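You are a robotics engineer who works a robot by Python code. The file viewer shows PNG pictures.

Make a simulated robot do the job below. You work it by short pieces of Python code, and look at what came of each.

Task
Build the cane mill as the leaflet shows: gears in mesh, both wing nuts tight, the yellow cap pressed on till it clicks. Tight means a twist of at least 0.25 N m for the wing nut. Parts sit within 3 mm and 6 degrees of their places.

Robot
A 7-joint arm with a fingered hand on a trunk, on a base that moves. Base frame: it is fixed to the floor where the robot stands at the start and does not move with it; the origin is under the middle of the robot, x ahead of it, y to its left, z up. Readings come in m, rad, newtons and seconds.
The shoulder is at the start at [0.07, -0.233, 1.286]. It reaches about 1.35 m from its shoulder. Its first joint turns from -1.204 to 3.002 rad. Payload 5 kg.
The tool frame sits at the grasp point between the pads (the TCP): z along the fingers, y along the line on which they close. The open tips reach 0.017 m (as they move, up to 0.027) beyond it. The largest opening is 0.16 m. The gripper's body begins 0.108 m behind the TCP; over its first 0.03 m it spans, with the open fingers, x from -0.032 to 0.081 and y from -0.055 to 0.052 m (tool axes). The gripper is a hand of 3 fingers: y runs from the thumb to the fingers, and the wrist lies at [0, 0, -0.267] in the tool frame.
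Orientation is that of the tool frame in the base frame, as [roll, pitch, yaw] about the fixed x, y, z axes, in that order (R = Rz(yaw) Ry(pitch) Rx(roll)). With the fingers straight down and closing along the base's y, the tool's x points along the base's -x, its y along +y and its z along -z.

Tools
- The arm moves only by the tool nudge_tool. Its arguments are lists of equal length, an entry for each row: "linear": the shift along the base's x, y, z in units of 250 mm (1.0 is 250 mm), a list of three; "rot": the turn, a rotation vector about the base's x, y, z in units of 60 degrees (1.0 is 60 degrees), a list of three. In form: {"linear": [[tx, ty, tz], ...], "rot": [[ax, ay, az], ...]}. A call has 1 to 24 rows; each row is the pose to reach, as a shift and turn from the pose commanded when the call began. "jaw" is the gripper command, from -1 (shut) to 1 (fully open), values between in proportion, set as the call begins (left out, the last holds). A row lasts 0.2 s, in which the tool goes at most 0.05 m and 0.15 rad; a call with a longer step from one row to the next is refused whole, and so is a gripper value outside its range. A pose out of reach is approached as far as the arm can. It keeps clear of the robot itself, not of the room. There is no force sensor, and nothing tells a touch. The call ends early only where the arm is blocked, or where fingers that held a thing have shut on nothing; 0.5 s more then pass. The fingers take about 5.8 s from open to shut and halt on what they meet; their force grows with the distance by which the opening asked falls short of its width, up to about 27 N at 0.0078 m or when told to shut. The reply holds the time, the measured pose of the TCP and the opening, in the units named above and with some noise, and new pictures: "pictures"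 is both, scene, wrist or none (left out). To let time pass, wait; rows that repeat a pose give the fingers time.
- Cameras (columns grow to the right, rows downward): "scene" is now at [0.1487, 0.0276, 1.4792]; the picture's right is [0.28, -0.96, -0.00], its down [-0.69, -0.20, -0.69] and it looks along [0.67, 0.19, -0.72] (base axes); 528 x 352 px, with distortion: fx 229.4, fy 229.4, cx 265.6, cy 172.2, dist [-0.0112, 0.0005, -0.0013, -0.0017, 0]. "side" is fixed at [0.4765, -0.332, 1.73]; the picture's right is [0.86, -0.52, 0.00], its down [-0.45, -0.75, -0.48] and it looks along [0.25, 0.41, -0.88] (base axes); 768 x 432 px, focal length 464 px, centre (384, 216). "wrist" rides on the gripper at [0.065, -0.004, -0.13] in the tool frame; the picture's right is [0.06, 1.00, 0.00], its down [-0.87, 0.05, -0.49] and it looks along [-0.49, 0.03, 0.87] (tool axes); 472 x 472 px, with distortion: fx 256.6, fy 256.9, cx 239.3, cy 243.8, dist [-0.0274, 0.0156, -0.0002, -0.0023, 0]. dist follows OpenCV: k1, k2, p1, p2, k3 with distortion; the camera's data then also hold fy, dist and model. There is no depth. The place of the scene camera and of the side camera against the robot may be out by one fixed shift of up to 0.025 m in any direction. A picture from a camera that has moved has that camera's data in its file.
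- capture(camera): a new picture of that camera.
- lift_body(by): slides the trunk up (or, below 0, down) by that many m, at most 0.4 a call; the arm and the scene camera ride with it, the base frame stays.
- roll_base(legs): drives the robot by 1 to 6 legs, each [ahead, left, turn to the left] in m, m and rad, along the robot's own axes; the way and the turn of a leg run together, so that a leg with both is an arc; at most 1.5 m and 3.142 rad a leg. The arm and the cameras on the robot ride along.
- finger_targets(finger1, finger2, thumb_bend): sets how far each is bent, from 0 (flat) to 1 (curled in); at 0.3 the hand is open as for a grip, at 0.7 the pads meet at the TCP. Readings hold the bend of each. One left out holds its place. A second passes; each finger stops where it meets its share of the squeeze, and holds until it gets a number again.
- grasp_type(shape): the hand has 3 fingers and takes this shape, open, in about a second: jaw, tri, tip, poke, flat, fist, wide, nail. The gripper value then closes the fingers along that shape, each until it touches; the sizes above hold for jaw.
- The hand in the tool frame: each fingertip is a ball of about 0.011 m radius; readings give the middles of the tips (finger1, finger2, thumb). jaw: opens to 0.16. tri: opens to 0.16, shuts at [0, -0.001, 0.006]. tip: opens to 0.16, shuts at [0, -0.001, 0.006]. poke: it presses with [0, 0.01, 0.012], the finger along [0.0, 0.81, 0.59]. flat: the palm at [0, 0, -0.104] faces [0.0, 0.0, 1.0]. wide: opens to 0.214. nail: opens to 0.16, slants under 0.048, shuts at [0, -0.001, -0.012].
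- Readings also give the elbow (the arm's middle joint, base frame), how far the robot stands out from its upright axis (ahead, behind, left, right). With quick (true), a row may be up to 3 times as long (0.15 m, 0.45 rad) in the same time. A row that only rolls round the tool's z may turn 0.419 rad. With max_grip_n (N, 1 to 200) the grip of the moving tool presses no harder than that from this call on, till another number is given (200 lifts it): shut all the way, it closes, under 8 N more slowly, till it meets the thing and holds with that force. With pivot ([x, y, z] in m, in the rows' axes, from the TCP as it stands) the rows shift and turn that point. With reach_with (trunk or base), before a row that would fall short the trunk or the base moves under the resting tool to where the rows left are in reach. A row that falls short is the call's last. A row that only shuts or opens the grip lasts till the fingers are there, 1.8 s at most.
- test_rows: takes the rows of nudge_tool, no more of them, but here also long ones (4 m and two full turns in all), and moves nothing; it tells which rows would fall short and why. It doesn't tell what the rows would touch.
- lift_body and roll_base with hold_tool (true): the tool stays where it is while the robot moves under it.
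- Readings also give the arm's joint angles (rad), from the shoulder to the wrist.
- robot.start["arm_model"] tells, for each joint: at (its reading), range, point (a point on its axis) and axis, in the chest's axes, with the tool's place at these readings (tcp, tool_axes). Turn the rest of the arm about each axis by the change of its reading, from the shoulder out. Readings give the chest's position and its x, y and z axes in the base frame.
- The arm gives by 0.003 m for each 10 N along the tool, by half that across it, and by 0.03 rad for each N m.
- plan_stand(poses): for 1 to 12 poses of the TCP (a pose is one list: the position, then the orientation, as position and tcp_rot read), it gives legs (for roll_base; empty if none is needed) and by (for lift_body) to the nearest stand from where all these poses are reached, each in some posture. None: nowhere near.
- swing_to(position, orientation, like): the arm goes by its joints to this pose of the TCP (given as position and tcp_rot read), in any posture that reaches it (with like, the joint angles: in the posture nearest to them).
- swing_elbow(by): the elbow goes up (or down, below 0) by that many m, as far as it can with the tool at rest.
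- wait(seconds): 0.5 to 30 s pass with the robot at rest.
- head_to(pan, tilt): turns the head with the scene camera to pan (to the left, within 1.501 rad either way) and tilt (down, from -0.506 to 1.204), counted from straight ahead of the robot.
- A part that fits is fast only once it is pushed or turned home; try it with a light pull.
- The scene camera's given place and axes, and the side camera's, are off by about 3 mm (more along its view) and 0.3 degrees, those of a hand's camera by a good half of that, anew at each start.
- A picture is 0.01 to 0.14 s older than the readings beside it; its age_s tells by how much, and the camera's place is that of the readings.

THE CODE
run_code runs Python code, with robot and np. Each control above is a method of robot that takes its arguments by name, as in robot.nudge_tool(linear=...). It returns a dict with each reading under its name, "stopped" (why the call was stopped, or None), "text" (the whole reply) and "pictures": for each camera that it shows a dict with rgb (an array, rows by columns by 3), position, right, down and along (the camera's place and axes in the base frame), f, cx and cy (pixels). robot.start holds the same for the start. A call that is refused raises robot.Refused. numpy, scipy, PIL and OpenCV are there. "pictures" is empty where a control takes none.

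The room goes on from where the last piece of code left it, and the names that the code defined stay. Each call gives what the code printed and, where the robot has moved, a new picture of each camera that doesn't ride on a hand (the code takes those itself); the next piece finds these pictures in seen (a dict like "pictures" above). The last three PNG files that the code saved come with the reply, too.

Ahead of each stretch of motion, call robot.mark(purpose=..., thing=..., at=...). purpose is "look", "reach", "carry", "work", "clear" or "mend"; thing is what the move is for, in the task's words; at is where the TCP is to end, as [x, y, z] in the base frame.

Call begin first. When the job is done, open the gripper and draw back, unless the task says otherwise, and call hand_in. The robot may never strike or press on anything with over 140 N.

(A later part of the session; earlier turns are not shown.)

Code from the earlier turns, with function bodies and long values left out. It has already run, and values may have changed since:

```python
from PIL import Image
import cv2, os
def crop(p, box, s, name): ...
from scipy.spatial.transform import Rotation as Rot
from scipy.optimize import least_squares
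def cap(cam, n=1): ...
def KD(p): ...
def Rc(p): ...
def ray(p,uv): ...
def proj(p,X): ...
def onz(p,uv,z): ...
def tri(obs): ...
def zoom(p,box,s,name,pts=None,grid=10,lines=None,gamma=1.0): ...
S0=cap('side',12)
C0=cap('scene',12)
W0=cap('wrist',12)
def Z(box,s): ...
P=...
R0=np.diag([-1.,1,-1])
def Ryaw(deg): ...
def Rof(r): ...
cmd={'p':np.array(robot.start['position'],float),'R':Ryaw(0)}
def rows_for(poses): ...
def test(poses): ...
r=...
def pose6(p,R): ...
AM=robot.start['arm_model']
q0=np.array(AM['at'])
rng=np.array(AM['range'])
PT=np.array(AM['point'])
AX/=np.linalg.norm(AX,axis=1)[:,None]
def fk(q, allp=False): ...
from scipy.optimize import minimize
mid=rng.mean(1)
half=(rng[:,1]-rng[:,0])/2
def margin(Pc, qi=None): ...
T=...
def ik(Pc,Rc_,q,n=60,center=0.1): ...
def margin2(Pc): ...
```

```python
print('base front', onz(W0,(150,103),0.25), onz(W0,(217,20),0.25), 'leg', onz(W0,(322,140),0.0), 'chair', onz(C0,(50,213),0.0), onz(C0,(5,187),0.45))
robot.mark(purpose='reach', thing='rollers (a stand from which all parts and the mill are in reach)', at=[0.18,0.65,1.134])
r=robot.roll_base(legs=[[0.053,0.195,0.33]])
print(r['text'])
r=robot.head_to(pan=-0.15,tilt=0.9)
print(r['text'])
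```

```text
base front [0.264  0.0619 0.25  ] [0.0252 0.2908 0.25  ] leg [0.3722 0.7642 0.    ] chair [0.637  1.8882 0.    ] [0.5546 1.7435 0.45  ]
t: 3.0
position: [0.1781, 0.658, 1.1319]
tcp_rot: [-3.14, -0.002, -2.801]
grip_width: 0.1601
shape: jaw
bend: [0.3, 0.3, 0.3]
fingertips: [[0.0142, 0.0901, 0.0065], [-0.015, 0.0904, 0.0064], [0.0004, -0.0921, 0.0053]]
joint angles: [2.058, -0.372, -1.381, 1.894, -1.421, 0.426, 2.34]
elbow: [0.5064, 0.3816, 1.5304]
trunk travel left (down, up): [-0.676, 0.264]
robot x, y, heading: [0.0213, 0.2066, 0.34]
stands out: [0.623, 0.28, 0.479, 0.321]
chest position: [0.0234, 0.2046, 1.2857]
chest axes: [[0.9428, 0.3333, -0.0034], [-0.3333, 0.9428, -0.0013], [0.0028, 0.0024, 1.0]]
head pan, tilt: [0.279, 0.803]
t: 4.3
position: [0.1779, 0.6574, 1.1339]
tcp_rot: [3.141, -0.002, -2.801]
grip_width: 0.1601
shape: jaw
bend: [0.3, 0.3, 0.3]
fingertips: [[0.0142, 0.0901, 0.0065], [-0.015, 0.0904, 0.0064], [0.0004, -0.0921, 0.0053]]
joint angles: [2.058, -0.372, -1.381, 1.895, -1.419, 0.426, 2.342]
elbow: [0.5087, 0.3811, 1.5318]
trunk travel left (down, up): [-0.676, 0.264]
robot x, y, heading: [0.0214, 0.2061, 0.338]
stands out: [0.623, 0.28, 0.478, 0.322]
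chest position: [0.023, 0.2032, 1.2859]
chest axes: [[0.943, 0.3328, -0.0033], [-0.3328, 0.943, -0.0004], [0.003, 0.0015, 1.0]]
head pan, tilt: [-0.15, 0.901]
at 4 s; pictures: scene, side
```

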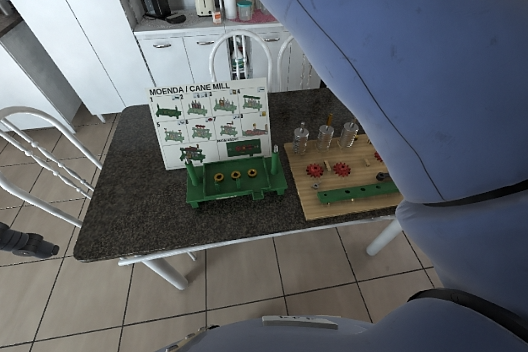

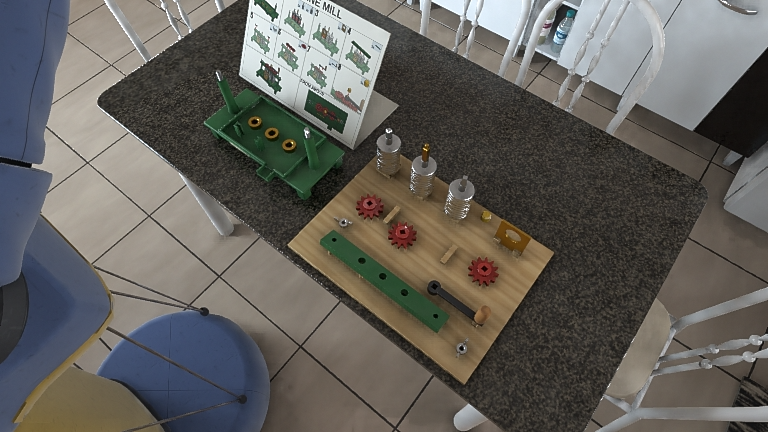

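```python
C1=cap('scene',6); W1=cap('wrist',4)
cmd={'p':np.array([0.178,0.6575,1.1339]),'R':Ryaw(np.degrees(np.pi-2.801))}
for nm,a,b in [('TR',(390,33),(234,96)),('BR',(353,149),(238,167.5)),('BL',(238.5,74),(138.5,175))]:
    print(nm,tri([(S0,a),(C0,b)]))
LOG=[]
def yaw_of(R): 
    M=R@R0.T; return np.degrees(np.arctan2(M[1,0],M[0,0]))
def jawv(w): return float(np.clip(w/0.08-1,-1,1))
def show(r):
    R=Rof(r); 
    print('t %.1f'%r['t'],'stop',r['stopped'],'p',np.array(r['position']),'err mm',np.round((np.array(r['position'])-cmd['p'])*1000,1),'yaw %.1f'%yaw_of(R),'rerr mrad',np.round(Rot.from_matrix(R@cmd['R'].T).as_rotvec()*1000,1),'w %.4f'%r['grip_width'],'q',np.round(r['joint angles'],2))
def send(poses,width=None,quiet=False,**kw):
    global last
    lin,rot=rows_for(poses)
    if width is not None: kw['jaw']=jawv(width)
    r=robot.nudge_tool(linear=lin,rot=rot,**kw)
    cmd['p']=np.array(poses[-1][0],float); cmd['R']=np.array(poses[-1][1])
    LOG.append((cmd['p'].copy(),cmd['R'].copy(),{k:v for k,v in r.items() if k!='pictures'})); last=r
    if not quiet: show(r)
    if r['stopped']: print(r['text'])
    return r
def plan(pts,R=None,dyaw=None,v=0.04,w=0.13,blend=0.04,nmin=2,rspan=(0,1),acc=0.012):
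    # smooth path through pts with rounded corners; v = m per row
    P=[cmd['p'].copy()]+[np.array(p,float) for p in pts]
    dense=[P[0]]
    for i in range(1,len(P)-1):
        a,b,c=P[i-1],P[i],P[i+1]; la=np.linalg.norm(b-a); lc=np.linalg.norm(c-b)
        rr=min(blend,la*(0.5 if i>1 else 0.9),lc*(0.5 if i<len(P)-2 else 0.9))
        s=b+(a-b)/max(la,1e-9)*rr; e=b+(c-b)/max(lc,1e-9)*rr
        for t in np.linspace(0,1,12): dense.append((1-t)**2*s+2*t*(1-t)*b+t*t*e)
    dense.append(P[-1]); dense=np.array(dense)
    S=np.r_[0,np.cumsum(np.linalg.norm(np.diff(dense,axis=0),axis=1))]; L=S[-1]
    Rs=cmd['R']
    if dyaw is None: dyaw=0.0
    Rz=lambda f:Rot.from_euler('z',dyaw*f,degrees=True).as_matrix()
    Rend=Rz(1)@Rs if R is None else R
    rv=Rot.from_matrix(Rend@(Rz(1)@Rs).T).as_rotvec()
    Rf=lambda f:Rot.from_rotvec(rv*f).as_matrix()@Rz(f)@Rs
    n=nmin
    while True:
        k=max(1,min(n/2,v/acc)); i=np.arange(n)+0.5
        sp=np.minimum(1,np.minimum(i,n-i)/k); f=np.cumsum(sp)/sp.sum()
        g=np.clip((f-rspan[0])/(rspan[1]-rspan[0]),0,1)
        poses=[(np.array([np.interp(x*L,S,dense[:,j]) for j in range(3)]),Rf(y)) for x,y in zip(f,g)]
        pp=[(cmd['p'],Rs)]+poses
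        dl=max(np.linalg.norm(pp[j+1][0]-pp[j][0]) for j in range(n)); dr=max(Rot.from_matrix(pp[j+1][1]@pp[j][1].T).magnitude() for j in range(n))
        if dl<=v+1e-9 and dr<=w+1e-9: return poses
        n+=1
def go(pts,R=None,dyaw=None,width=None,check=True,max_grip_n=None,**kw):
    poses=plan(pts,R,dyaw,**kw)
    if check:
        idx=np.unique(np.linspace(0,len(poses)-1,min(24,len(poses))).astype(int))
        t=test([poses[i] for i in idx])
        if 'row' in str(t.get('would fall short','')) and 'no row' not in str(t.get('would fall short','')):
            print(t['text']); raise RuntimeError('short')
    nch=int(np.ceil(len(poses)/24)); per=int(np.ceil(len(poses)/nch))
    for i in range(0,len(poses),per):
        ex={} if max_grip_n is None else {'max_grip_n':max_grip_n}
        r=send(poses[i:i+per],width=width if i==0 else None,**ex)
        if r['stopped']: raise RuntimeError('stopped')
    return r
VIEWS={}
def wshot(name,n=4):
    p=cap('wrist',n); p['cmd']=(cmd['p'].copy(),cmd['R'].copy()); p['read']={k:v for k,v in last.items() if k!='pictures'}; VIEWS[name]=p; return p
print(test(plan([(0.47,0.40,1.10)],Ryaw(28)))['text'])
print(test([((0.47,0.40,1.10),Ryaw(28)),((0.86,0.133,1.05),Ryaw(111)),((0.86,0.133,0.88),Ryaw(111)),((0.86,0.133,1.08),Ryaw(111)),((0.613,0.428,1.08),Ryaw(111)),((0.613,0.428,0.92),Ryaw(111)),((0.565,0.557,0.97),Ryaw(111)),((0.947,0,0.97),Ryaw(111)),((0.947,0,0.8),Ryaw(111)),((0.943,-0.09,1.0),Ryaw(111)),((0.723,-0.22,0.8),Ryaw(111)),((0.656,0.148,0.8),Ryaw(111))])['text'])
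Image.fromarray(W1['rgb']).save('a.png')
zoom(S0,(365,120,485,235),9,'b.png')
```

```text
TR (array([0.9201, 0.3784, 1.0373]), [array([0.03, 0.13]), array([-0.04, -0.06])])
BR (array([0.7826, 0.3298, 0.7806]), [array([-0.25, -2.04]), array([0.76, 0.94])])
BL (array([0.6327, 0.7216, 0.7776]), [array([0.01, 0.05]), array([-0.02, -0.02])])
every row is in reach
fingertips at the last pose, as now bent (base frame): [[0.414, 0.471, 1.095], [0.44, 0.485, 1.095], [0.512, 0.317, 1.096]]
every row is in reach
fingertips at the last pose, as now bent (base frame): [[0.577, 0.1, 0.795], [0.566, 0.128, 0.795], [0.741, 0.179, 0.796]]
at 4 s; pictures: scene, side, a.png, b.png
```

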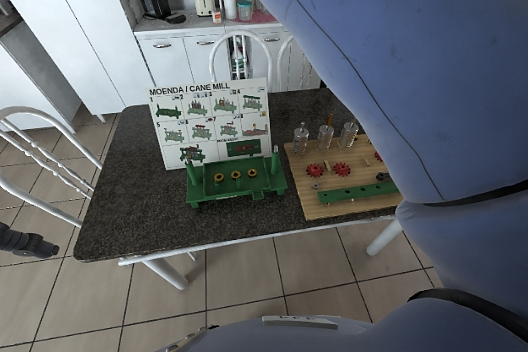

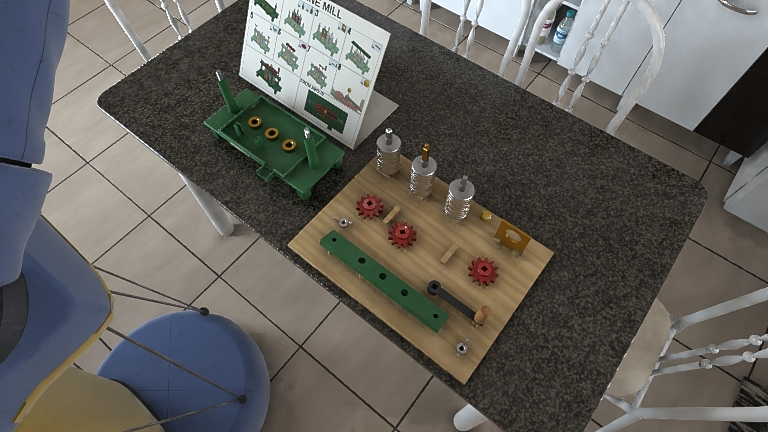

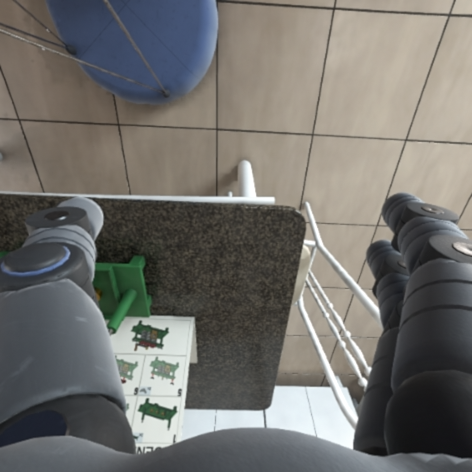

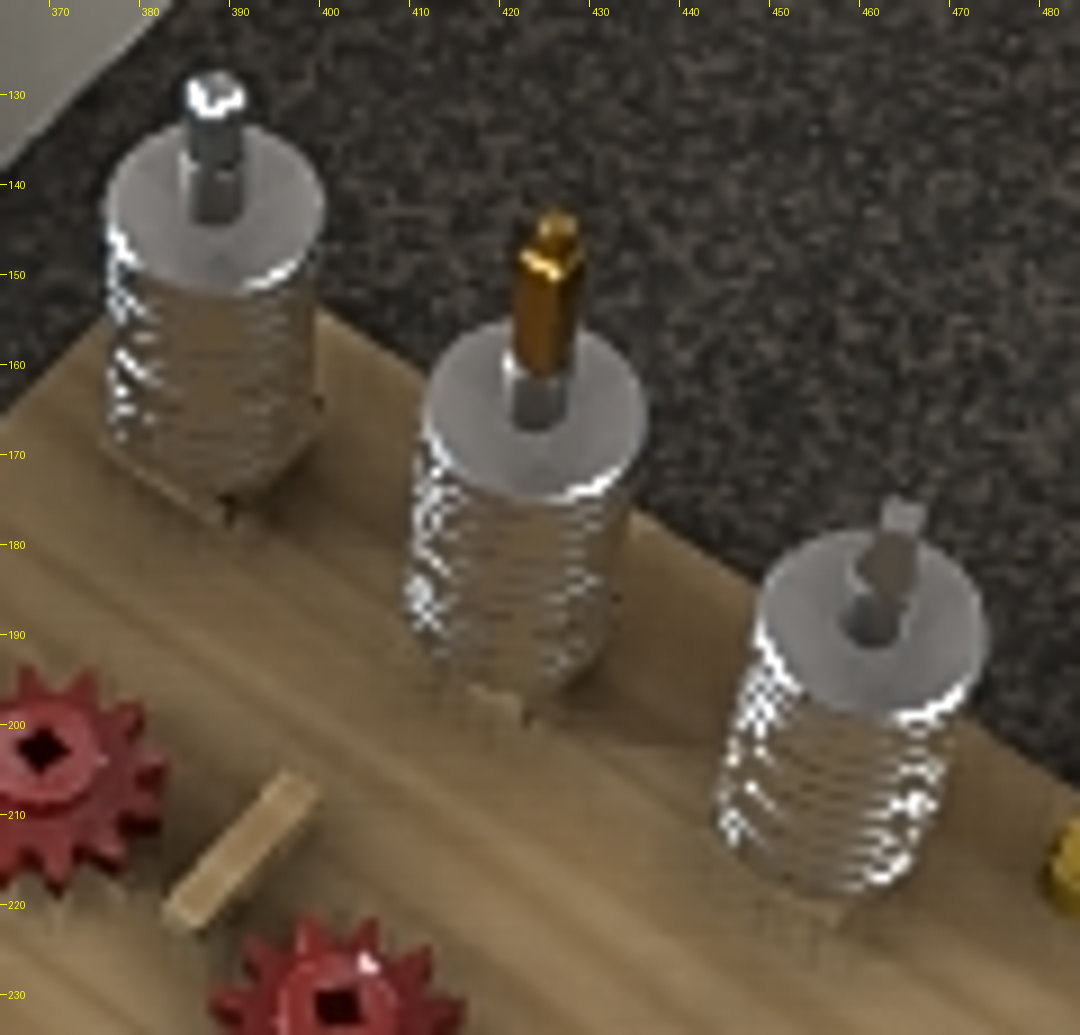

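```python
robot.mark(purpose='reach', thing='first side roller', at=[0.824,0.226,0.88])
go([(0.53,0.43,1.04)],Ryaw(32),v=0.048)
A=wshot('A',6)
go([(0.65,0.345,1.02)],Ryaw(80),v=0.048)
B=wshot('B',6)
Image.fromarray(A['rgb']).rotate(180).resize((1416,1416),Image.BICUBIC).save('a.png')
Image.fromarray(B['rgb']).resize((1416,1416),Image.BICUBIC).save('b.png')
```

```text
t 7.8 stop None p [0.5281 0.4277 1.042 ] err mm [-1.9 -2.3  2. ] yaw 31.7 rerr mrad [ 0.1  4.8 -4.9] w 0.1601 q [ 2.08  0.3  -1.87  2.18 -1.18  0.32  1.66]
t 10.4 stop None p [0.6501 0.3429 1.0206] err mm [ 0.1 -2.1  0.6] yaw 79.8 rerr mrad [ 1.4  2.4 -2.7] w 0.1601 q [ 2.11  0.48 -2.05  2.1  -1.15  0.3   0.52]
at 10 s; pictures: scene, side, a.png, b.png
```

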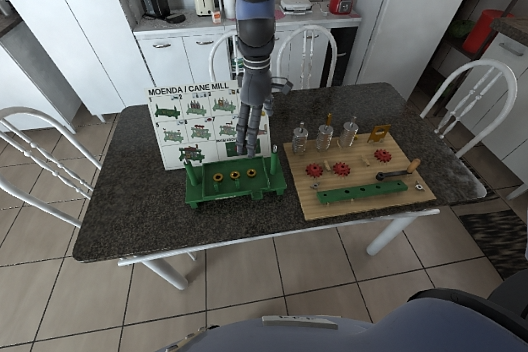

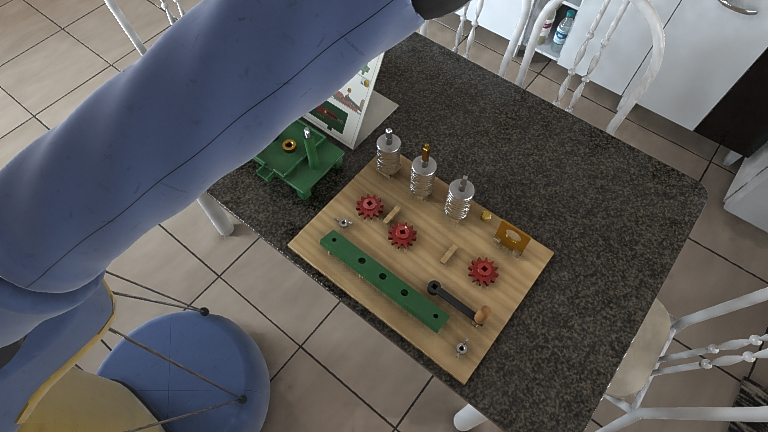

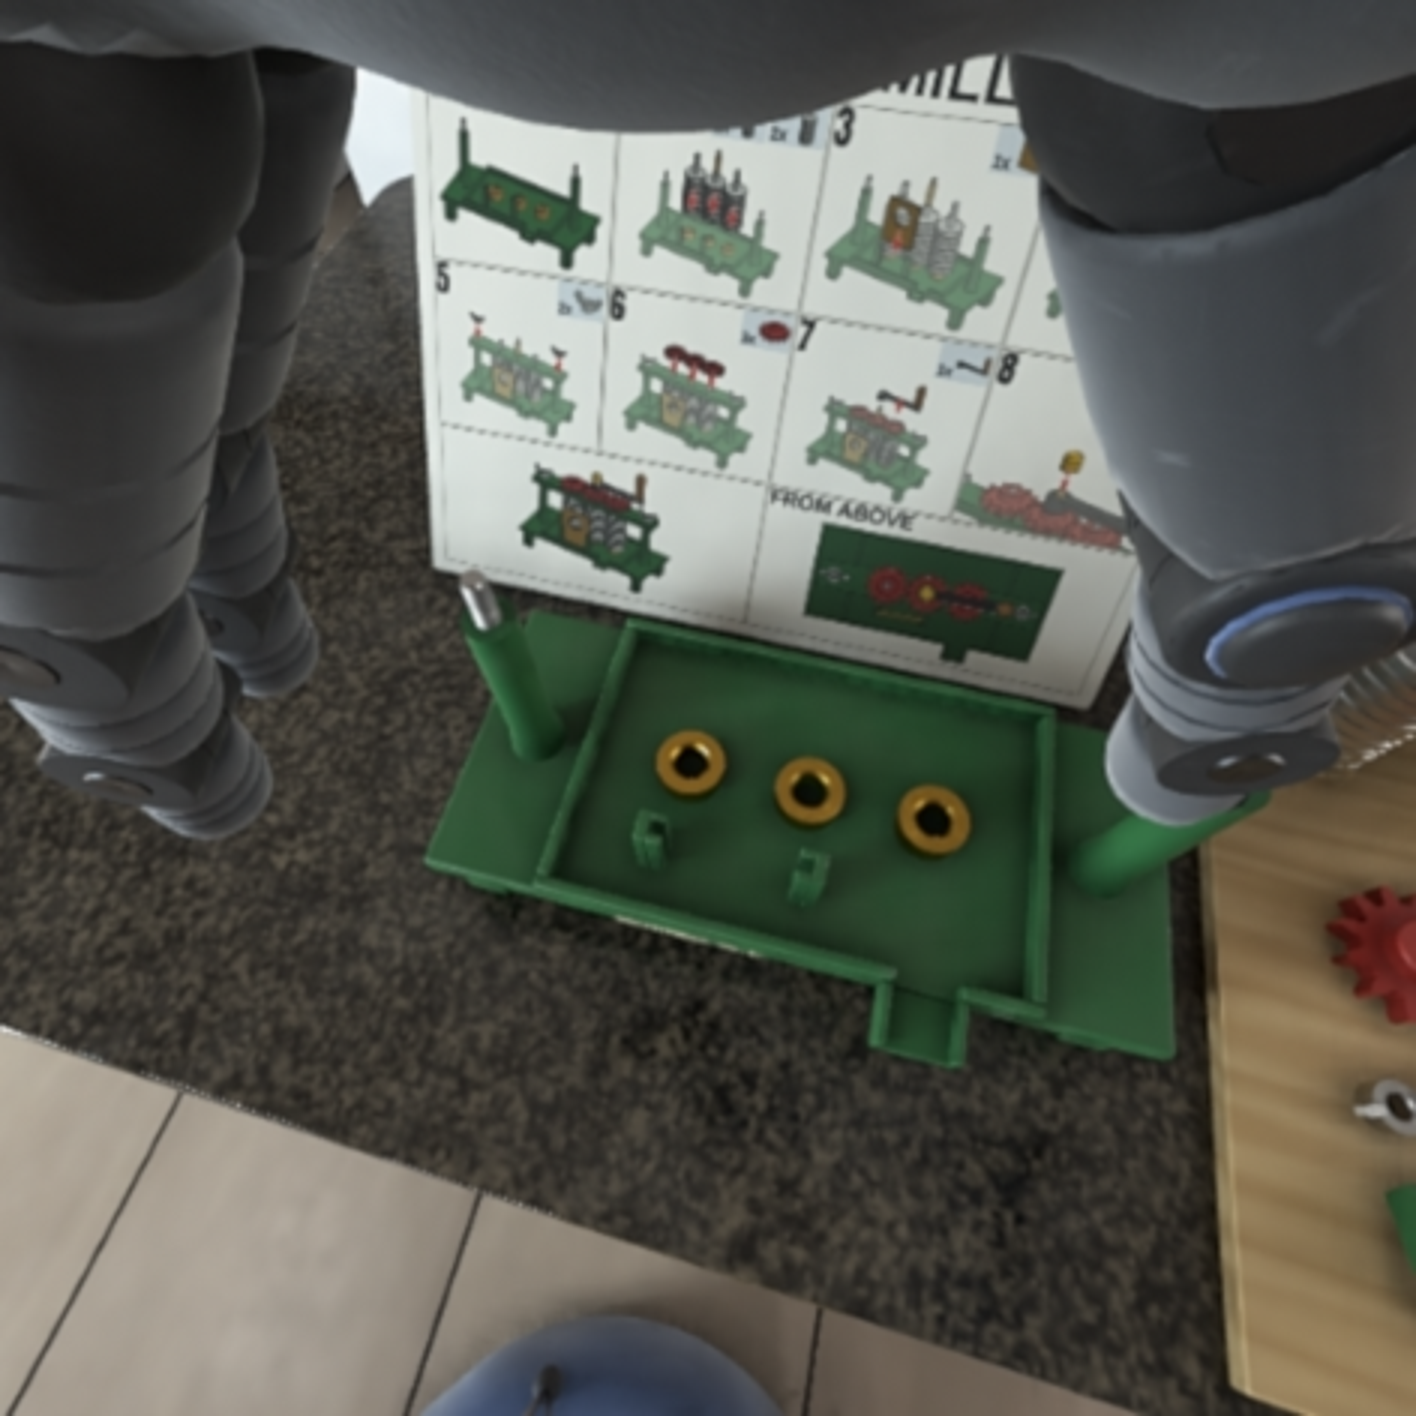

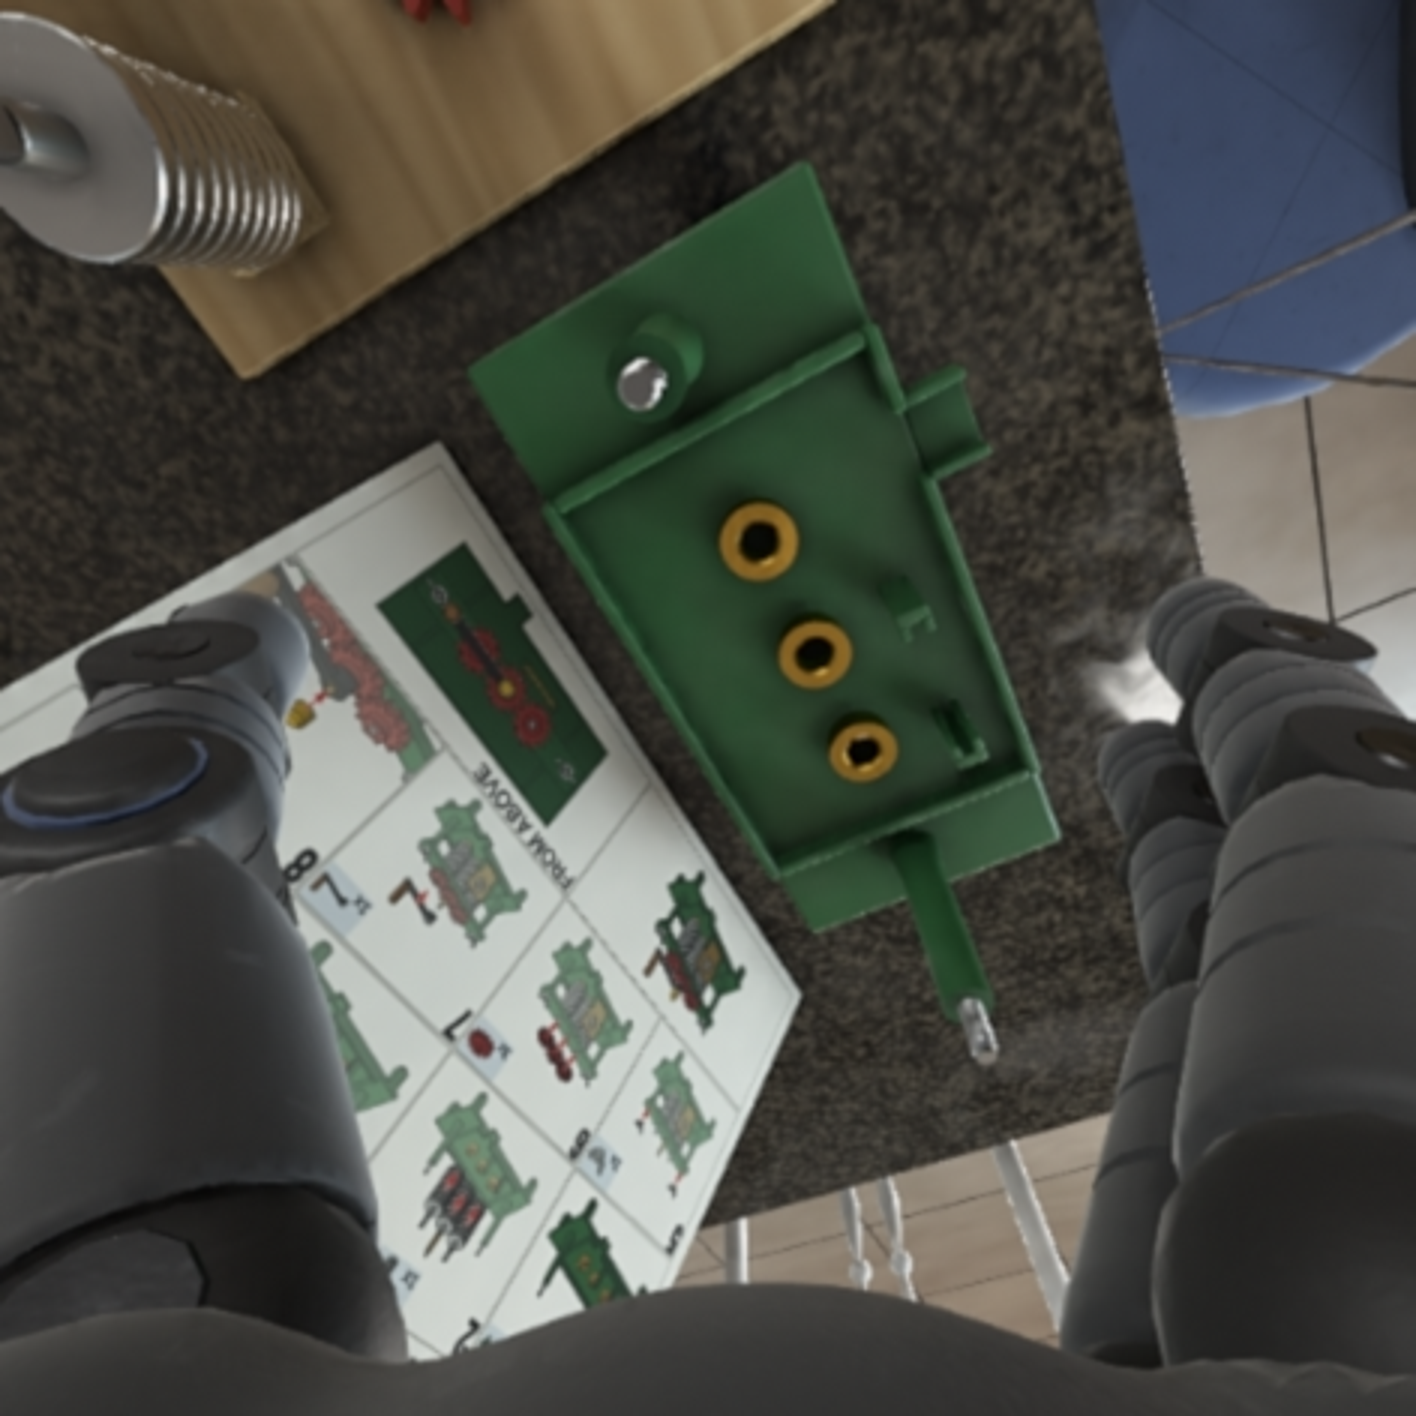

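```python
go([(0.80,0.225,0.995)],Ryaw(111),v=0.048,width=0.10)
Cv=wshot('C',6)
Image.fromarray(Cv['rgb']).resize((1416,1416),Image.BICUBIC).save('a.png')
print(last['text'])
for k,p in VIEWS.items():
    R=Rof(p['read']); print(k, R.T@(p['position']-np.array(p['read']['position'])), Rot.from_matrix(R.T@Rc(p)).as_rotvec(), np.std([q['position'] for q in p['all']],0))
R=Rof(robot.start);p=W0;print(R.T@(p['position']-np.array(robot.start['position'])), Rot.from_matrix(R.T@Rc(p)).as_rotvec())
```

```text
t 12.5 stop None p [0.7976 0.2244 0.9957] err mm [-2.4 -0.6  0.7] yaw 110.8 rerr mrad [-3.5 -2.  -3.7] w 0.0987 q [ 2.1   0.65 -2.19  1.9  -1.18  0.3  -0.42]
t: 12.5
position: [0.7976, 0.2244, 0.9957]
tcp_rot: [-3.141, -0.004, -1.208]
grip_width: 0.0987
shape: jaw
bend: [0.45, 0.45, 0.46]
fingertips: [[0.0159, 0.0602, 0.0065], [-0.0153, 0.0599, 0.0074], [-0.0003, -0.0625, 0.0057]]
joint angles: [2.1, 0.653, -2.19, 1.902, -1.178, 0.295, -0.419]
elbow: [0.6604, -0.157, 1.5032]
joints allow a turn about the tool's z of: [3.491, -2.618]
trunk travel left (down, up): [-0.676, 0.264]
robot x, y, heading: [0.0213, 0.2061, 0.338]
stands out: [0.836, 0.28, 0.28, 0.653]
chest position: [0.0271, 0.1989, 1.2861]
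chest axes: [[0.943, 0.3327, -0.0044], [-0.3327, 0.943, 0.0038], [0.0054, -0.0021, 1.0]]
head pan, tilt: [-0.15, 0.901]
A [ 0.0654 -0.0042 -0.1278] [-0.4141 -0.3894  1.4738] [0. 0. 0.]
B [ 0.0657 -0.0036 -0.1303] [-0.4134 -0.3853  1.4712] [0. 0. 0.]
C [ 0.0643 -0.0041 -0.1287] [-0.4132 -0.3873  1.4704] [0. 0. 0.]
[ 0.0652 -0.0044 -0.1304] [-0.4119 -0.3873  1.4724]
at 12 s; pictures: scene, side, a.png
```

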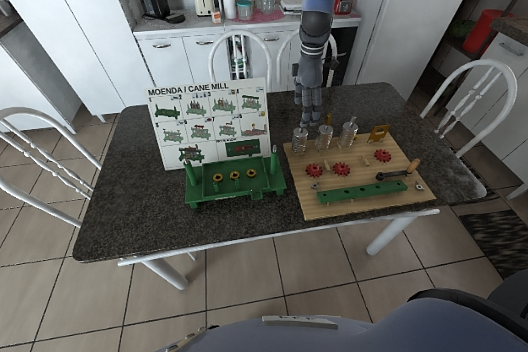

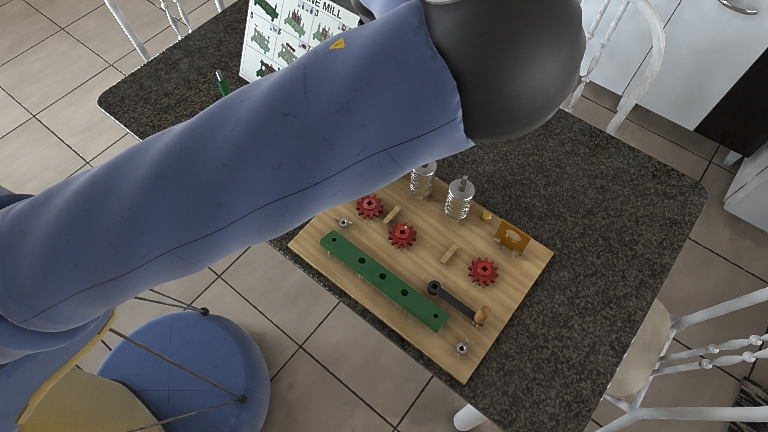

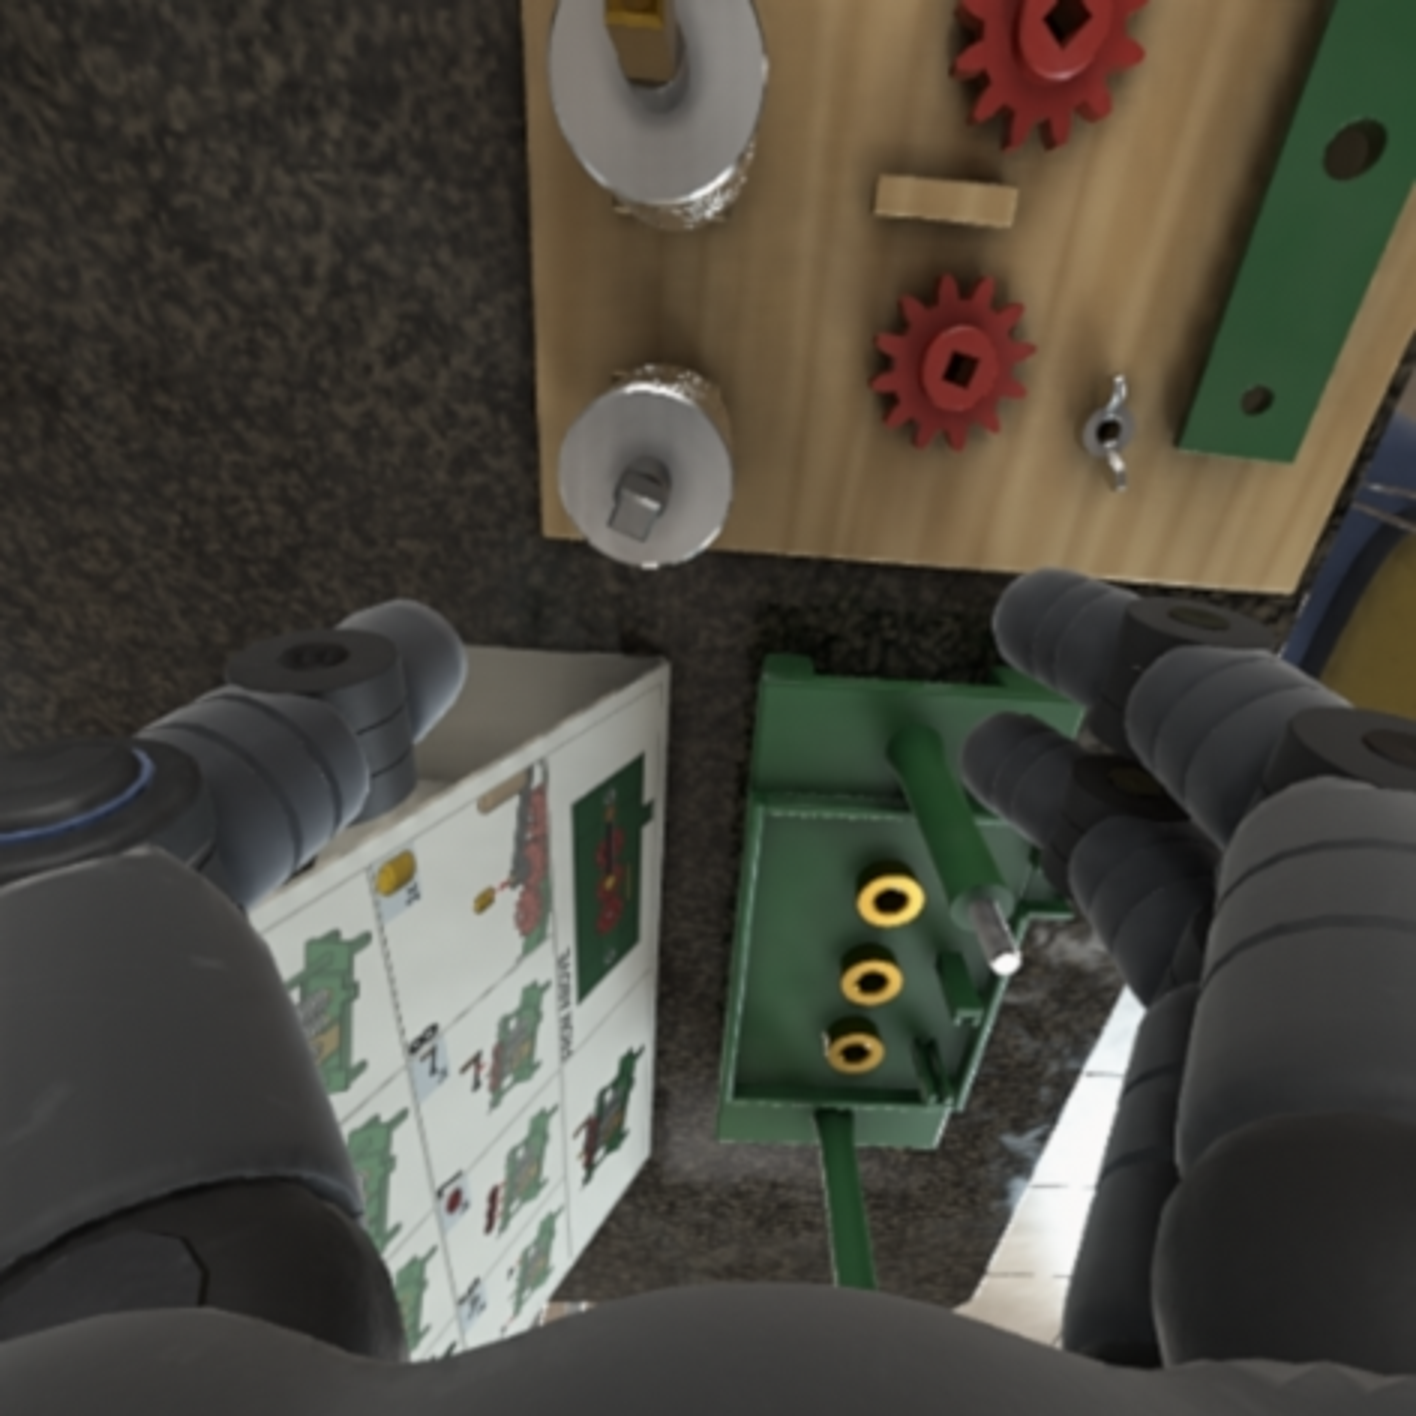

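```python
from scipy.ndimage import map_coordinates, gaussian_filter, gaussian_filter1d
def rays(p,uv):
    K,D=KD(p); uv=np.array(uv,float).reshape(-1,1,2)
    xy=cv2.undistortPointsIter(uv,K,D,None,None,(3,20,1e-9))[:,0] if hasattr(cv2,'undistortPointsIter') else cv2.undistortPoints(uv,K,D)[:,0]
    return np.c_[xy,np.ones(len(xy))]@Rc(p).T
def onzs(p,uv,z):
    d=rays(p,uv); o=np.array(p['position']); return o+d*((z-o[2])/d[:,2])[:,None]
def fproj(p,X,R=None,pos=None):
    R=Rc(p) if R is None else R; pos=p['position'] if pos is None else pos
    Xc=(np.asarray(X)-pos)@R; x=Xc[...,0]/Xc[...,2]; y=Xc[...,1]/Xc[...,2]
    k1,k2,p1,p2,k3=p.get('dist',np.zeros(5)); r2=x*x+y*y; f=1+k1*r2+k2*r2*r2
    xd=x*f+2*p1*x*y+p2*(r2+2*x*x); yd=y*f+p1*(r2+2*y*y)+2*p2*x*y
    return np.stack([p['f']*xd+p['cx'],p.get('fy',p['f'])*yd+p['cy']],-1)
def chan(p,wts): return p['rgb'].astype(float)@np.array(wts,float)
def samp(img,uv): return map_coordinates(img,[uv[...,1],uv[...,0]],order=3,mode='nearest')
def fitcirc(p,c,r,wts=(1,0,0),sign=-1,span=0.003,arc=(0,360),fixr=False,iters=3,ret=False):
    img=chan(p,wts); c=np.array(c,float)
    for it in range(iters):
        a=np.radians(np.arange(arc[0],arc[1],5.)); s=np.linspace(-span,span,61)
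        X=c+np.stack([np.cos(a)[:,None]*(r+s),np.sin(a)[:,None]*(r+s),0*a[:,None]*s],-1)
        g=np.gradient(gaussian_filter1d(samp(img,fproj(p,X)),1.5,axis=1),axis=1); g=np.abs(g) if sign==0 else g*sign
        j=g.argmax(1); ok=(j>1)&(j<59); E=X[np.arange(len(a)),j][ok,:2]
        f=lambda x:(np.linalg.norm(E-x[:2],axis=1)-(r if fixr else x[2]))*1000
        so=least_squares(f,np.r_[c[:2],r],loss='cauchy',f_scale=0.25,x_scale=1e-3); c[:2]=so.x[:2]; r=r if fixr else so.x[2]
        span=max(span*0.7,0.0015)
    return (c,r,np.median(np.abs(so.fun)),E) if ret else (c,r,np.median(np.abs(so.fun)))
def ortho(p,c,z,size,res,ang=0,order=cv2.INTER_CUBIC):
    # picture: up = +x rotated by ang, left = +y
    n=(int(size[0]/res),int(size[1]/res)); jj,ii=np.meshgrid(np.arange(n[0]),np.arange(n[1]))
    a=np.radians(ang); vv=np.array([np.cos(a),np.sin(a)]); uu=np.array([np.sin(a),-np.cos(a)])
    XY=np.array(c[:2])+((jj-n[0]/2+0.5)*res)[...,None]*uu-((ii-n[1]/2+0.5)*res)[...,None]*vv
    X=np.concatenate([XY,np.full(XY.shape[:2]+(1,),z)],-1); uv=fproj(p,X).astype(np.float32)
    Xc=(X-p['position'])@Rc(p); uv[(Xc[...,2]<0.3*np.linalg.norm(Xc,axis=-1))]=-10
    return cv2.remap(p['rgb'],uv[...,0],uv[...,1],order),X,uv
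VIEWS['W0']=W0;VIEWS['W1']=W1
z3=Z((0,0),3); z3r=lambda x,y:z3(1416-x,1416-y)
init={'A':[z3r(690,764),z3r(810,791),z3r(934,819)],'B':[z3(862,751),z3(815,654),z3(759,542)],'C':[z3(855,1052),z3(871,982),z3(890,900)],'W0':[P[k][2] for k in ['bL','bM','bR']],'S0':[P[k][0] for k in ['bL','bM','bR']]}
ALL=dict(VIEWS); ALL['S0']=S0
OBS={}
for k,uvs in init.items():
    for nm,uv in zip(['bL','bM','bR'],uvs):
        c,r,e=fitcirc(ALL[k],onz(ALL[k],uv,0.835),0.016)
        OBS.setdefault(nm,{})[k]=fproj(ALL[k],c); print(k,nm,c,round(r*1000,2),round(e,2))
for nm in OBS: print(nm,tri([(ALL[k],uv) for k,uv in OBS[nm].items() if k!='S0']))
ims=[ortho(ALL[k],(0.68,0.35),0.765,(0.7,0.5),0.001,21)[0] for k in ['A','B','C','S0']]
Image.fromarray((255*(np.vstack([np.hstack(ims[:2]),np.hstack(ims[2:])])/255.)**0.6).astype(np.uint8)).save('a.png')
```

```text
A bL [0.5926 0.4771 0.835 ] 16.05 0.09
A bM [0.6129 0.4236 0.835 ] 16.06 0.1
A bR [0.6333 0.3702 0.835 ] 16.01 0.09
B bL [0.5937 0.4741 0.835 ] 16.14 0.09
B bM [0.6142 0.4208 0.835 ] 16.09 0.09
B bR [0.6347 0.3673 0.835 ] 16.08 0.06
C bL [0.5999 0.4717 0.835 ] 16.08 0.25
C bM [0.62   0.4189 0.835 ] 16.01 0.15
C bR [0.6401 0.3658 0.835 ] 16.14 0.15
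W0 bL [0.588  0.4786 0.835 ] 16.17 0.15
W0 bM [0.6085 0.4252 0.835 ] 16.13 0.15
W0 bR [0.6287 0.3716 0.835 ] 16.29 0.19
S0 bL [0.5948 0.4876 0.835 ] 16.44 0.3
S0 bM [0.6158 0.4334 0.835 ] 16.27 0.2
S0 bR [0.6369 0.3789 0.835 ] 16.39 0.16
bL (array([0.5939, 0.4793, 0.8279]), [array([ 0.7 , -0.48]), array([-0.87,  0.57]), array([0.24, 0.11]), array([-0.48, -0.01])])
bM (array([0.6147, 0.4248, 0.828 ]), [array([ 0.75, -0.38]), array([-0.79,  0.7 ]), array([0.26, 0.02]), array([-0.55,  0.03])])
bR (array([0.6355, 0.3703, 0.8281]), [array([ 0.68, -0.45]), array([-0.67,  0.92]), array([ 0.22, -0.05]), array([-0.56,  0.1 ])])
at 12 s; pictures: a.png
```

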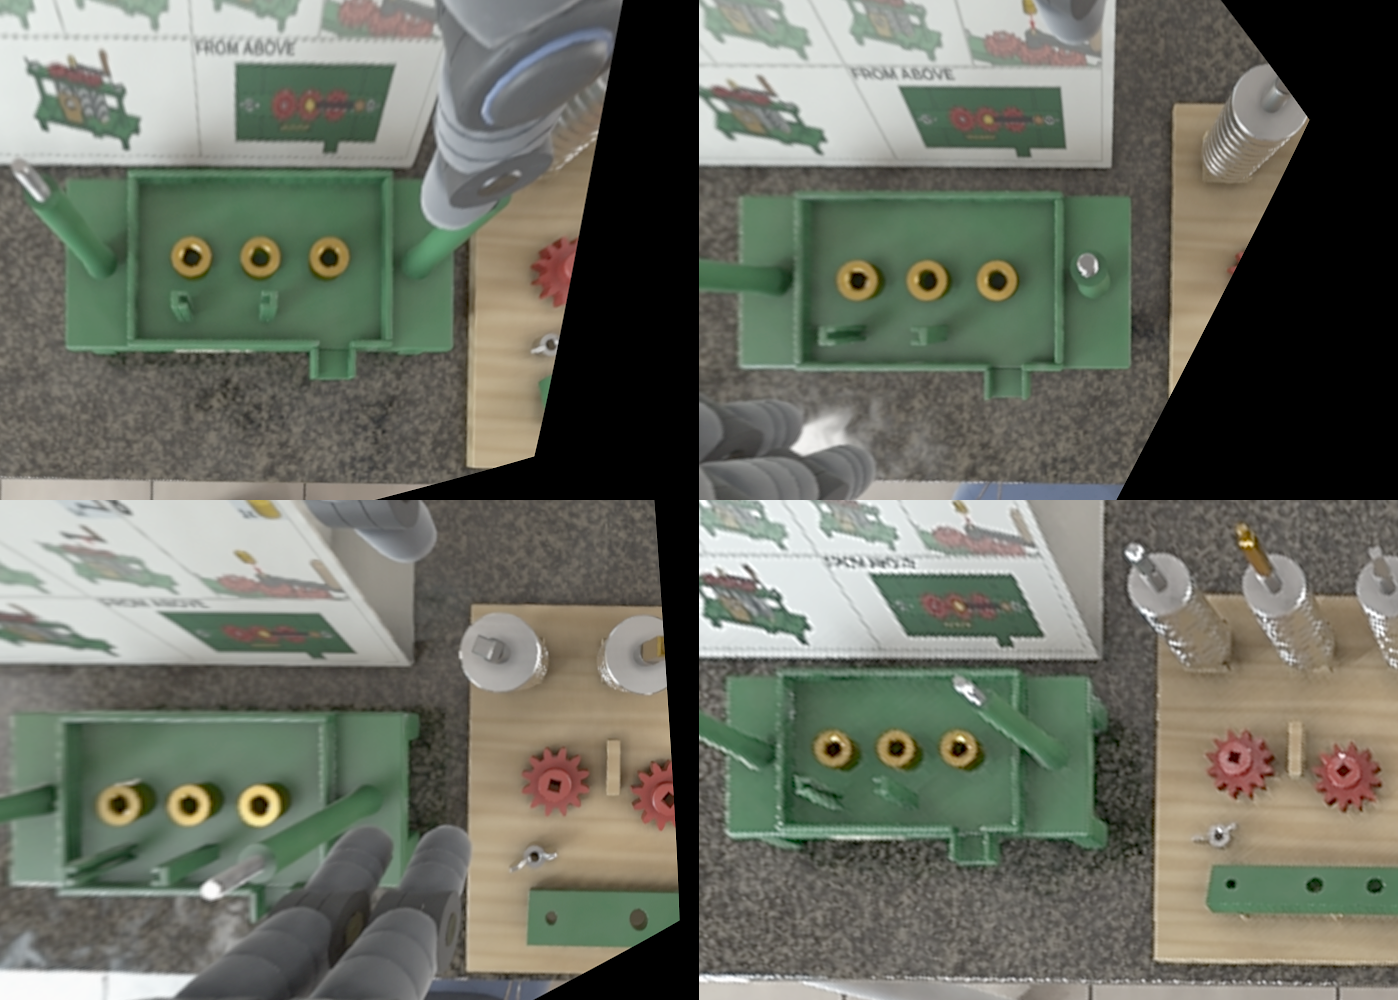

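```python
from scipy.sparse import lil_matrix
a21=np.radians(21); Vv=np.array([np.cos(a21),np.sin(a21),0]); Uu=np.array([np.sin(a21),-np.cos(a21),0])
PL={'tab':dict(o=np.array([0.615,0.425,0.765])-0.45*Uu-0.2*Vv,a=Uu,b=Vv,size=(1.4,0.75))}
bl=np.array([0.6327,0.7216,0.768]);br=np.array([0.7826,0.3298,0.768]);tr=np.array([0.9201,0.3784,1.027])
la=(br-bl)/np.linalg.norm(br-bl); lb=tr-br; lb-=la*(lb@la); lb/=np.linalg.norm(lb)
PL['leaf']=dict(o=bl,a=la,b=lb,size=(0.42,0.297))
def planeimg(p,pl,res=0.001):
    jj,ii=np.meshgrid(np.arange(int(pl['size'][0]/res)),np.arange(int(pl['size'][1]/res)))
    X=pl['o']+jj[...,None]*res*pl['a']+ii[...,None]*res*pl['b']
    uv=fproj(p,X).astype(np.float32); Xc=(X-p['position'])@Rc(p)
    h,w_=p['rgb'].shape[:2]
    ok=(Xc[...,2]>0.5*np.linalg.norm(Xc,axis=-1))&(uv[...,0]>2)&(uv[...,0]<w_-3)&(uv[...,1]>2)&(uv[...,1]<h-3); uv[~ok]=0
    g=cv2.remap(np.log(p['rgb'].astype(np.float32).mean(2)+10),uv[...,0],uv[...,1],cv2.INTER_CUBIC)
    return cv2.GaussianBlur(g,(0,0),1.2)-cv2.GaussianBlur(g,(0,0),5),ok
def subpix(m):
    i,j=np.unravel_index(m.argmax(),m.shape)
    if i in(0,m.shape[0]-1) or j in(0,m.shape[1]-1): return None
    dx=0.5*(m[i,j-1]-m[i,j+1])/(m[i,j-1]-2*m[i,j]+m[i,j+1]); dy=0.5*(m[i-1,j]-m[i+1,j])/(m[i-1,j]-2*m[i,j]+m[i+1,j])
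    return j+dx,i+dy,m[i,j]
def tracks(cams,pn,sr=12,h=14,step=24,thr=0.7):
    pl=PL[pn]; I={k:planeimg(p,pl) for k,p in cams.items()}; out=[]
    H,Wd=next(iter(I.values()))[0].shape; lim=0.33 if pn=='tab' else 9
    for i in range(h+sr,H-h-sr,step):
        for j in range(h+sr,Wd-h-sr,step):
            X=pl['o']+j*.001*pl['a']+i*.001*pl['b']
            ks=[k for k in I if I[k][1][i-h:i+h+1,j-h:j+h+1].all() and 0.015<I[k][0][i-h:i+h+1,j-h:j+h+1].std() and np.abs(I[k][0][i-h:i+h+1,j-h:j+h+1]).max()<lim]
            ks.sort(key=lambda k:np.linalg.norm(cams[k]['position']-X)/cams[k]['f'])
            best={}
            for ref in ks[:3]:
                t=I[ref][0][i-h:i+h+1,j-h:j+h+1]; gy,gx=np.gradient(t); ev=np.linalg.eigvalsh([[np.sum(gx*gx),np.sum(gx*gy)],[np.sum(gx*gy),np.sum(gy*gy)]])
                if ev[0]<0.3*ev[1]: continue
                ob={ref:fproj(cams[ref],X)}
                for k in ks:
                    if k==ref: continue
                    s=subpix(cv2.matchTemplate(I[k][0][i-h-sr:i+h+sr+1,j-h-sr:j+h+sr+1],t,cv2.TM_CCOEFF_NORMED))
                    if s and s[2]>thr: ob[k]=fproj(cams[k],X+(s[0]-sr)*.001*pl['a']+(s[1]-sr)*.001*pl['b'])
                if len(ob)>len(best): best=ob
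            if len(best)>=2: out.append(dict(X=X,ob=best,pl=pn))
    return out
def corrected(p,d,he=None):
    q=dict(p); R=Rc(p); pos=np.array(p['position'],float)
    if he is not None:
        pos=pos+R@he[:3]; R=R@Rot.from_rotvec(he[3:]).as_matrix()
    pos=pos+d[:3]; R=Rot.from_rotvec(d[3:]).as_matrix()@R
    q['position']=pos; q['right'],q['down'],q['along']=R.T; return q
def bundle(raw,tr,sig,he0=None,zt=0.765,verbose=True,iters=12):
    ks=list(raw); nk=len(ks); isw=[raw[k]['rgb'].shape[0]==472 for k in ks]
    x=np.zeros(7+6*nk); x[6]=zt
    if he0 is not None: x[:6]=he0
    X=np.array([t['X'] for t in tr],float); tab=np.array([t['pl']=='tab' for t in tr])
    idx={k:np.array([i for i,t in enumerate(tr) if k in t['ob']],int) for k in ks}; UV={k:np.array([tr[i]['ob'][k] for i in idx[k]]).reshape(-1,2) for k in ks}
    wt=np.array([t.get('w',1.0) for t in tr])
    pw=np.r_[[1/0.002]*3,[1/0.003]*3,0,np.concatenate([np.r_[[1/sig(k)[0]]*3,[1/sig(k)[1]]*3] for k in ks])]
    n=len(x)
    for it in range(iters):
        Hcc=np.diag(pw**2); gc=-(pw**2)*x; Hpp=np.zeros((len(X),3,3)); gp=np.zeros((len(X),3)); Hpc=np.zeros((len(X),3,n)); res={}
        wz=1/0.0001**2; Hpp[tab,2,2]+=wz; gp[tab,2]-=wz*(X[tab,2]-x[6]); Hpc[tab,2,6]-=wz; Hcc[6,6]+=wz*tab.sum(); gc[6]+=wz*(X[tab,2]-x[6]).sum()
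        for a,k in enumerate(ks):
            if not len(idx[k]): res[k]=np.zeros(1); continue
            ci=(list(range(6)) if isw[a] else [])+list(range(7+6*a,13+6*a))
            f=lambda xx,XX:fproj(corrected(raw[k],xx[7+6*a:13+6*a],xx[:6] if isw[a] else None),XX)
            Xi=X[idx[k]]; u0=f(x,Xi); r=UV[k]-u0; e=np.linalg.norm(r,axis=1); res[k]=e
            sc_=max(0.3,4*0.6**it); w_=wt[idx[k]]/(0.2**2)/(1+(e/sc_)**2)
            Jc=np.stack([(f(x+1e-6*np.eye(n)[c],Xi)-u0)/1e-6 for c in ci],-1); Jp=np.stack([(f(x,Xi+1e-6*np.eye(3)[c])-u0)/1e-6 for c in range(3)],-1)
            Hcc[np.ix_(ci,ci)]+=np.einsum('n,nia,nib->ab',w_,Jc,Jc); gc[ci]+=np.einsum('n,nia,ni->a',w_,Jc,r)
            Hpp[idx[k]]+=np.einsum('n,nia,nib->nab',w_,Jp,Jp); gp[idx[k]]+=np.einsum('n,nia,ni->na',w_,Jp,r)
            Hpc[np.ix_(idx[k],range(3),ci)]+=np.einsum('n,nia,nib->nab',w_,Jp,Jc)
        Hi=np.linalg.inv(Hpp+1e2*np.eye(3)); HH=Hi@Hpc
        S=Hcc-np.einsum('nia,nib->ab',Hpc,HH,optimize=True); g=gc-np.einsum('nia,ni->a',HH,gp)
        dx=np.linalg.solve(S,g); x+=dx; X+=np.einsum('nij,nj->ni',Hi,gp-Hpc@dx)
    sd_=np.sqrt(np.diag(np.linalg.inv(S)))
    cams={k:corrected(raw[k],x[7+6*a:13+6*a],x[:6] if isw[a] else None) for a,k in enumerate(ks)}
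    if verbose:
        print('he',np.round(x[:6]*1000,2),'+-',np.round(sd_[:6]*1000,2),'zt %.4f'%x[6])
        for a,k in enumerate(ks): print(k,len(idx[k]),'med %.2f'%np.median(res[k]),np.round(x[7+6*a:13+6*a]*1000,1))
    return cams,x[:6].copy(),x[6],X
RAW=dict(VIEWS); RAW.update(S0=S0,C0=C0,C1=C1)
def sig(k): return {'S0':(0.02,0.006),'C0':(0.02,0.006),'C1':(0.02,0.006),'W0':(0.001,0.002)}.get(k,(0.0005,0.0015))
man=lambda:[dict(X=tri([(RAW[k],uv) for k,uv in OBS[nm].items()])[0],ob=OBS[nm],pl=nm,w=4.0) for nm in OBS]
tr=tracks(RAW,'tab',sr=16)+tracks(RAW,'leaf',sr=16,thr=0.8,step=16)+man()
print(len(tr))
CAM,HE,ZT,X=bundle(RAW,tr,sig)
print(X[-3:])
def refit_planes(tr,X,ZT):
    PL['tab']['o'][2]=ZT
    L=X[[t['pl']=='leaf' and len(t['ob'])>2 for t in tr]]
    for _ in range(3):
        c=L.mean(0); nn=np.linalg.svd(L-c)[2][2]; d=(L-c)@nn; L=L[np.abs(d)<3*np.median(np.abs(d))+1e-4]
    pl=PL['leaf']; pl['o']=pl['o']-nn*((pl['o']-c)@nn); a=pl['a']-nn*(pl['a']@nn); pl['a']=a/np.linalg.norm(a); b=np.cross(nn,pl['a']); pl['b']=b*np.sign(b[2])
refit_planes(tr,X,ZT)
tr=tracks(CAM,'tab',sr=4)+tracks(CAM,'leaf',sr=4,thr=0.8,step=16)+man()
CAM,HE,ZT,X=bundle(RAW,tr,sig,zt=ZT)
print(X[-3:],np.linalg.norm(X[-1]-X[-3])/2)
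```

```text
704
he [-0.52  0.61  0.15 -2.69  0.99  0.62] +- [0.66 1.04 1.58 0.71 0.92 1.28] zt 0.7619
A 392 med 0.05 [-0.8  0.   0.5  0.2  0.9  1.1]
B 312 med 0.06 [ 0.4  0.9 -0.7  0.4 -1.5 -0.8]
C 311 med 0.07 [ 0.1 -0.6  0.6  0.8  0.3  0.5]
W0 386 med 0.06 [ 0.6 -1.3 -0.6  1.4 -0.2 -0.1]
W1 274 med 0.05 [ 0.2  0.  -0.2  0.1  0.4 -0.7]
S0 468 med 0.06 [-2.8 -5.4 -9.   1.  -1.4 -1.9]
C0 409 med 0.10 [-7.1 -6.3 -6.6 -3.  -0.2 -1.2]
C1 445 med 0.08 [-7.3 -6.2 -7.  -2.  -0.9 -0.8]
[[0.5945 0.4793 0.8309]
 [0.6151 0.4251 0.831 ]
 [0.6359 0.3709 0.8308]]
he [-0.54  0.53  0.13 -2.89  1.02  0.65] +- [0.66 1.04 1.58 0.71 0.92 1.27] zt 0.7618
A 383 med 0.05 [-0.8  0.   0.4  0.4  0.8  1.1]
B 330 med 0.05 [ 0.3  1.  -0.7  0.3 -1.8 -1. ]
C 314 med 0.07 [ 0.1 -0.6  0.6  0.6  0.3  0.3]
W0 414 med 0.06 [ 0.5 -1.4 -0.8  1.6 -0.5  0.1]
W1 306 med 0.05 [ 0.2  0.  -0.2  0.3  0.6 -0.5]
S0 445 med 0.06 [-2.9 -5.7 -8.9  1.1 -1.5 -2. ]
C0 490 med 0.08 [-7.1 -6.1 -6.3 -3.2  0.1 -1.3]
C1 561 med 0.07 [-7.  -5.3 -6.2 -3.2 -0.1 -1.2]
[[0.5945 0.4793 0.8308]
 [0.6152 0.4251 0.8309]
 [0.6359 0.371  0.8307]] 0.05801839699480118
at 12 s; pictures: none, as the robot has not moved
```

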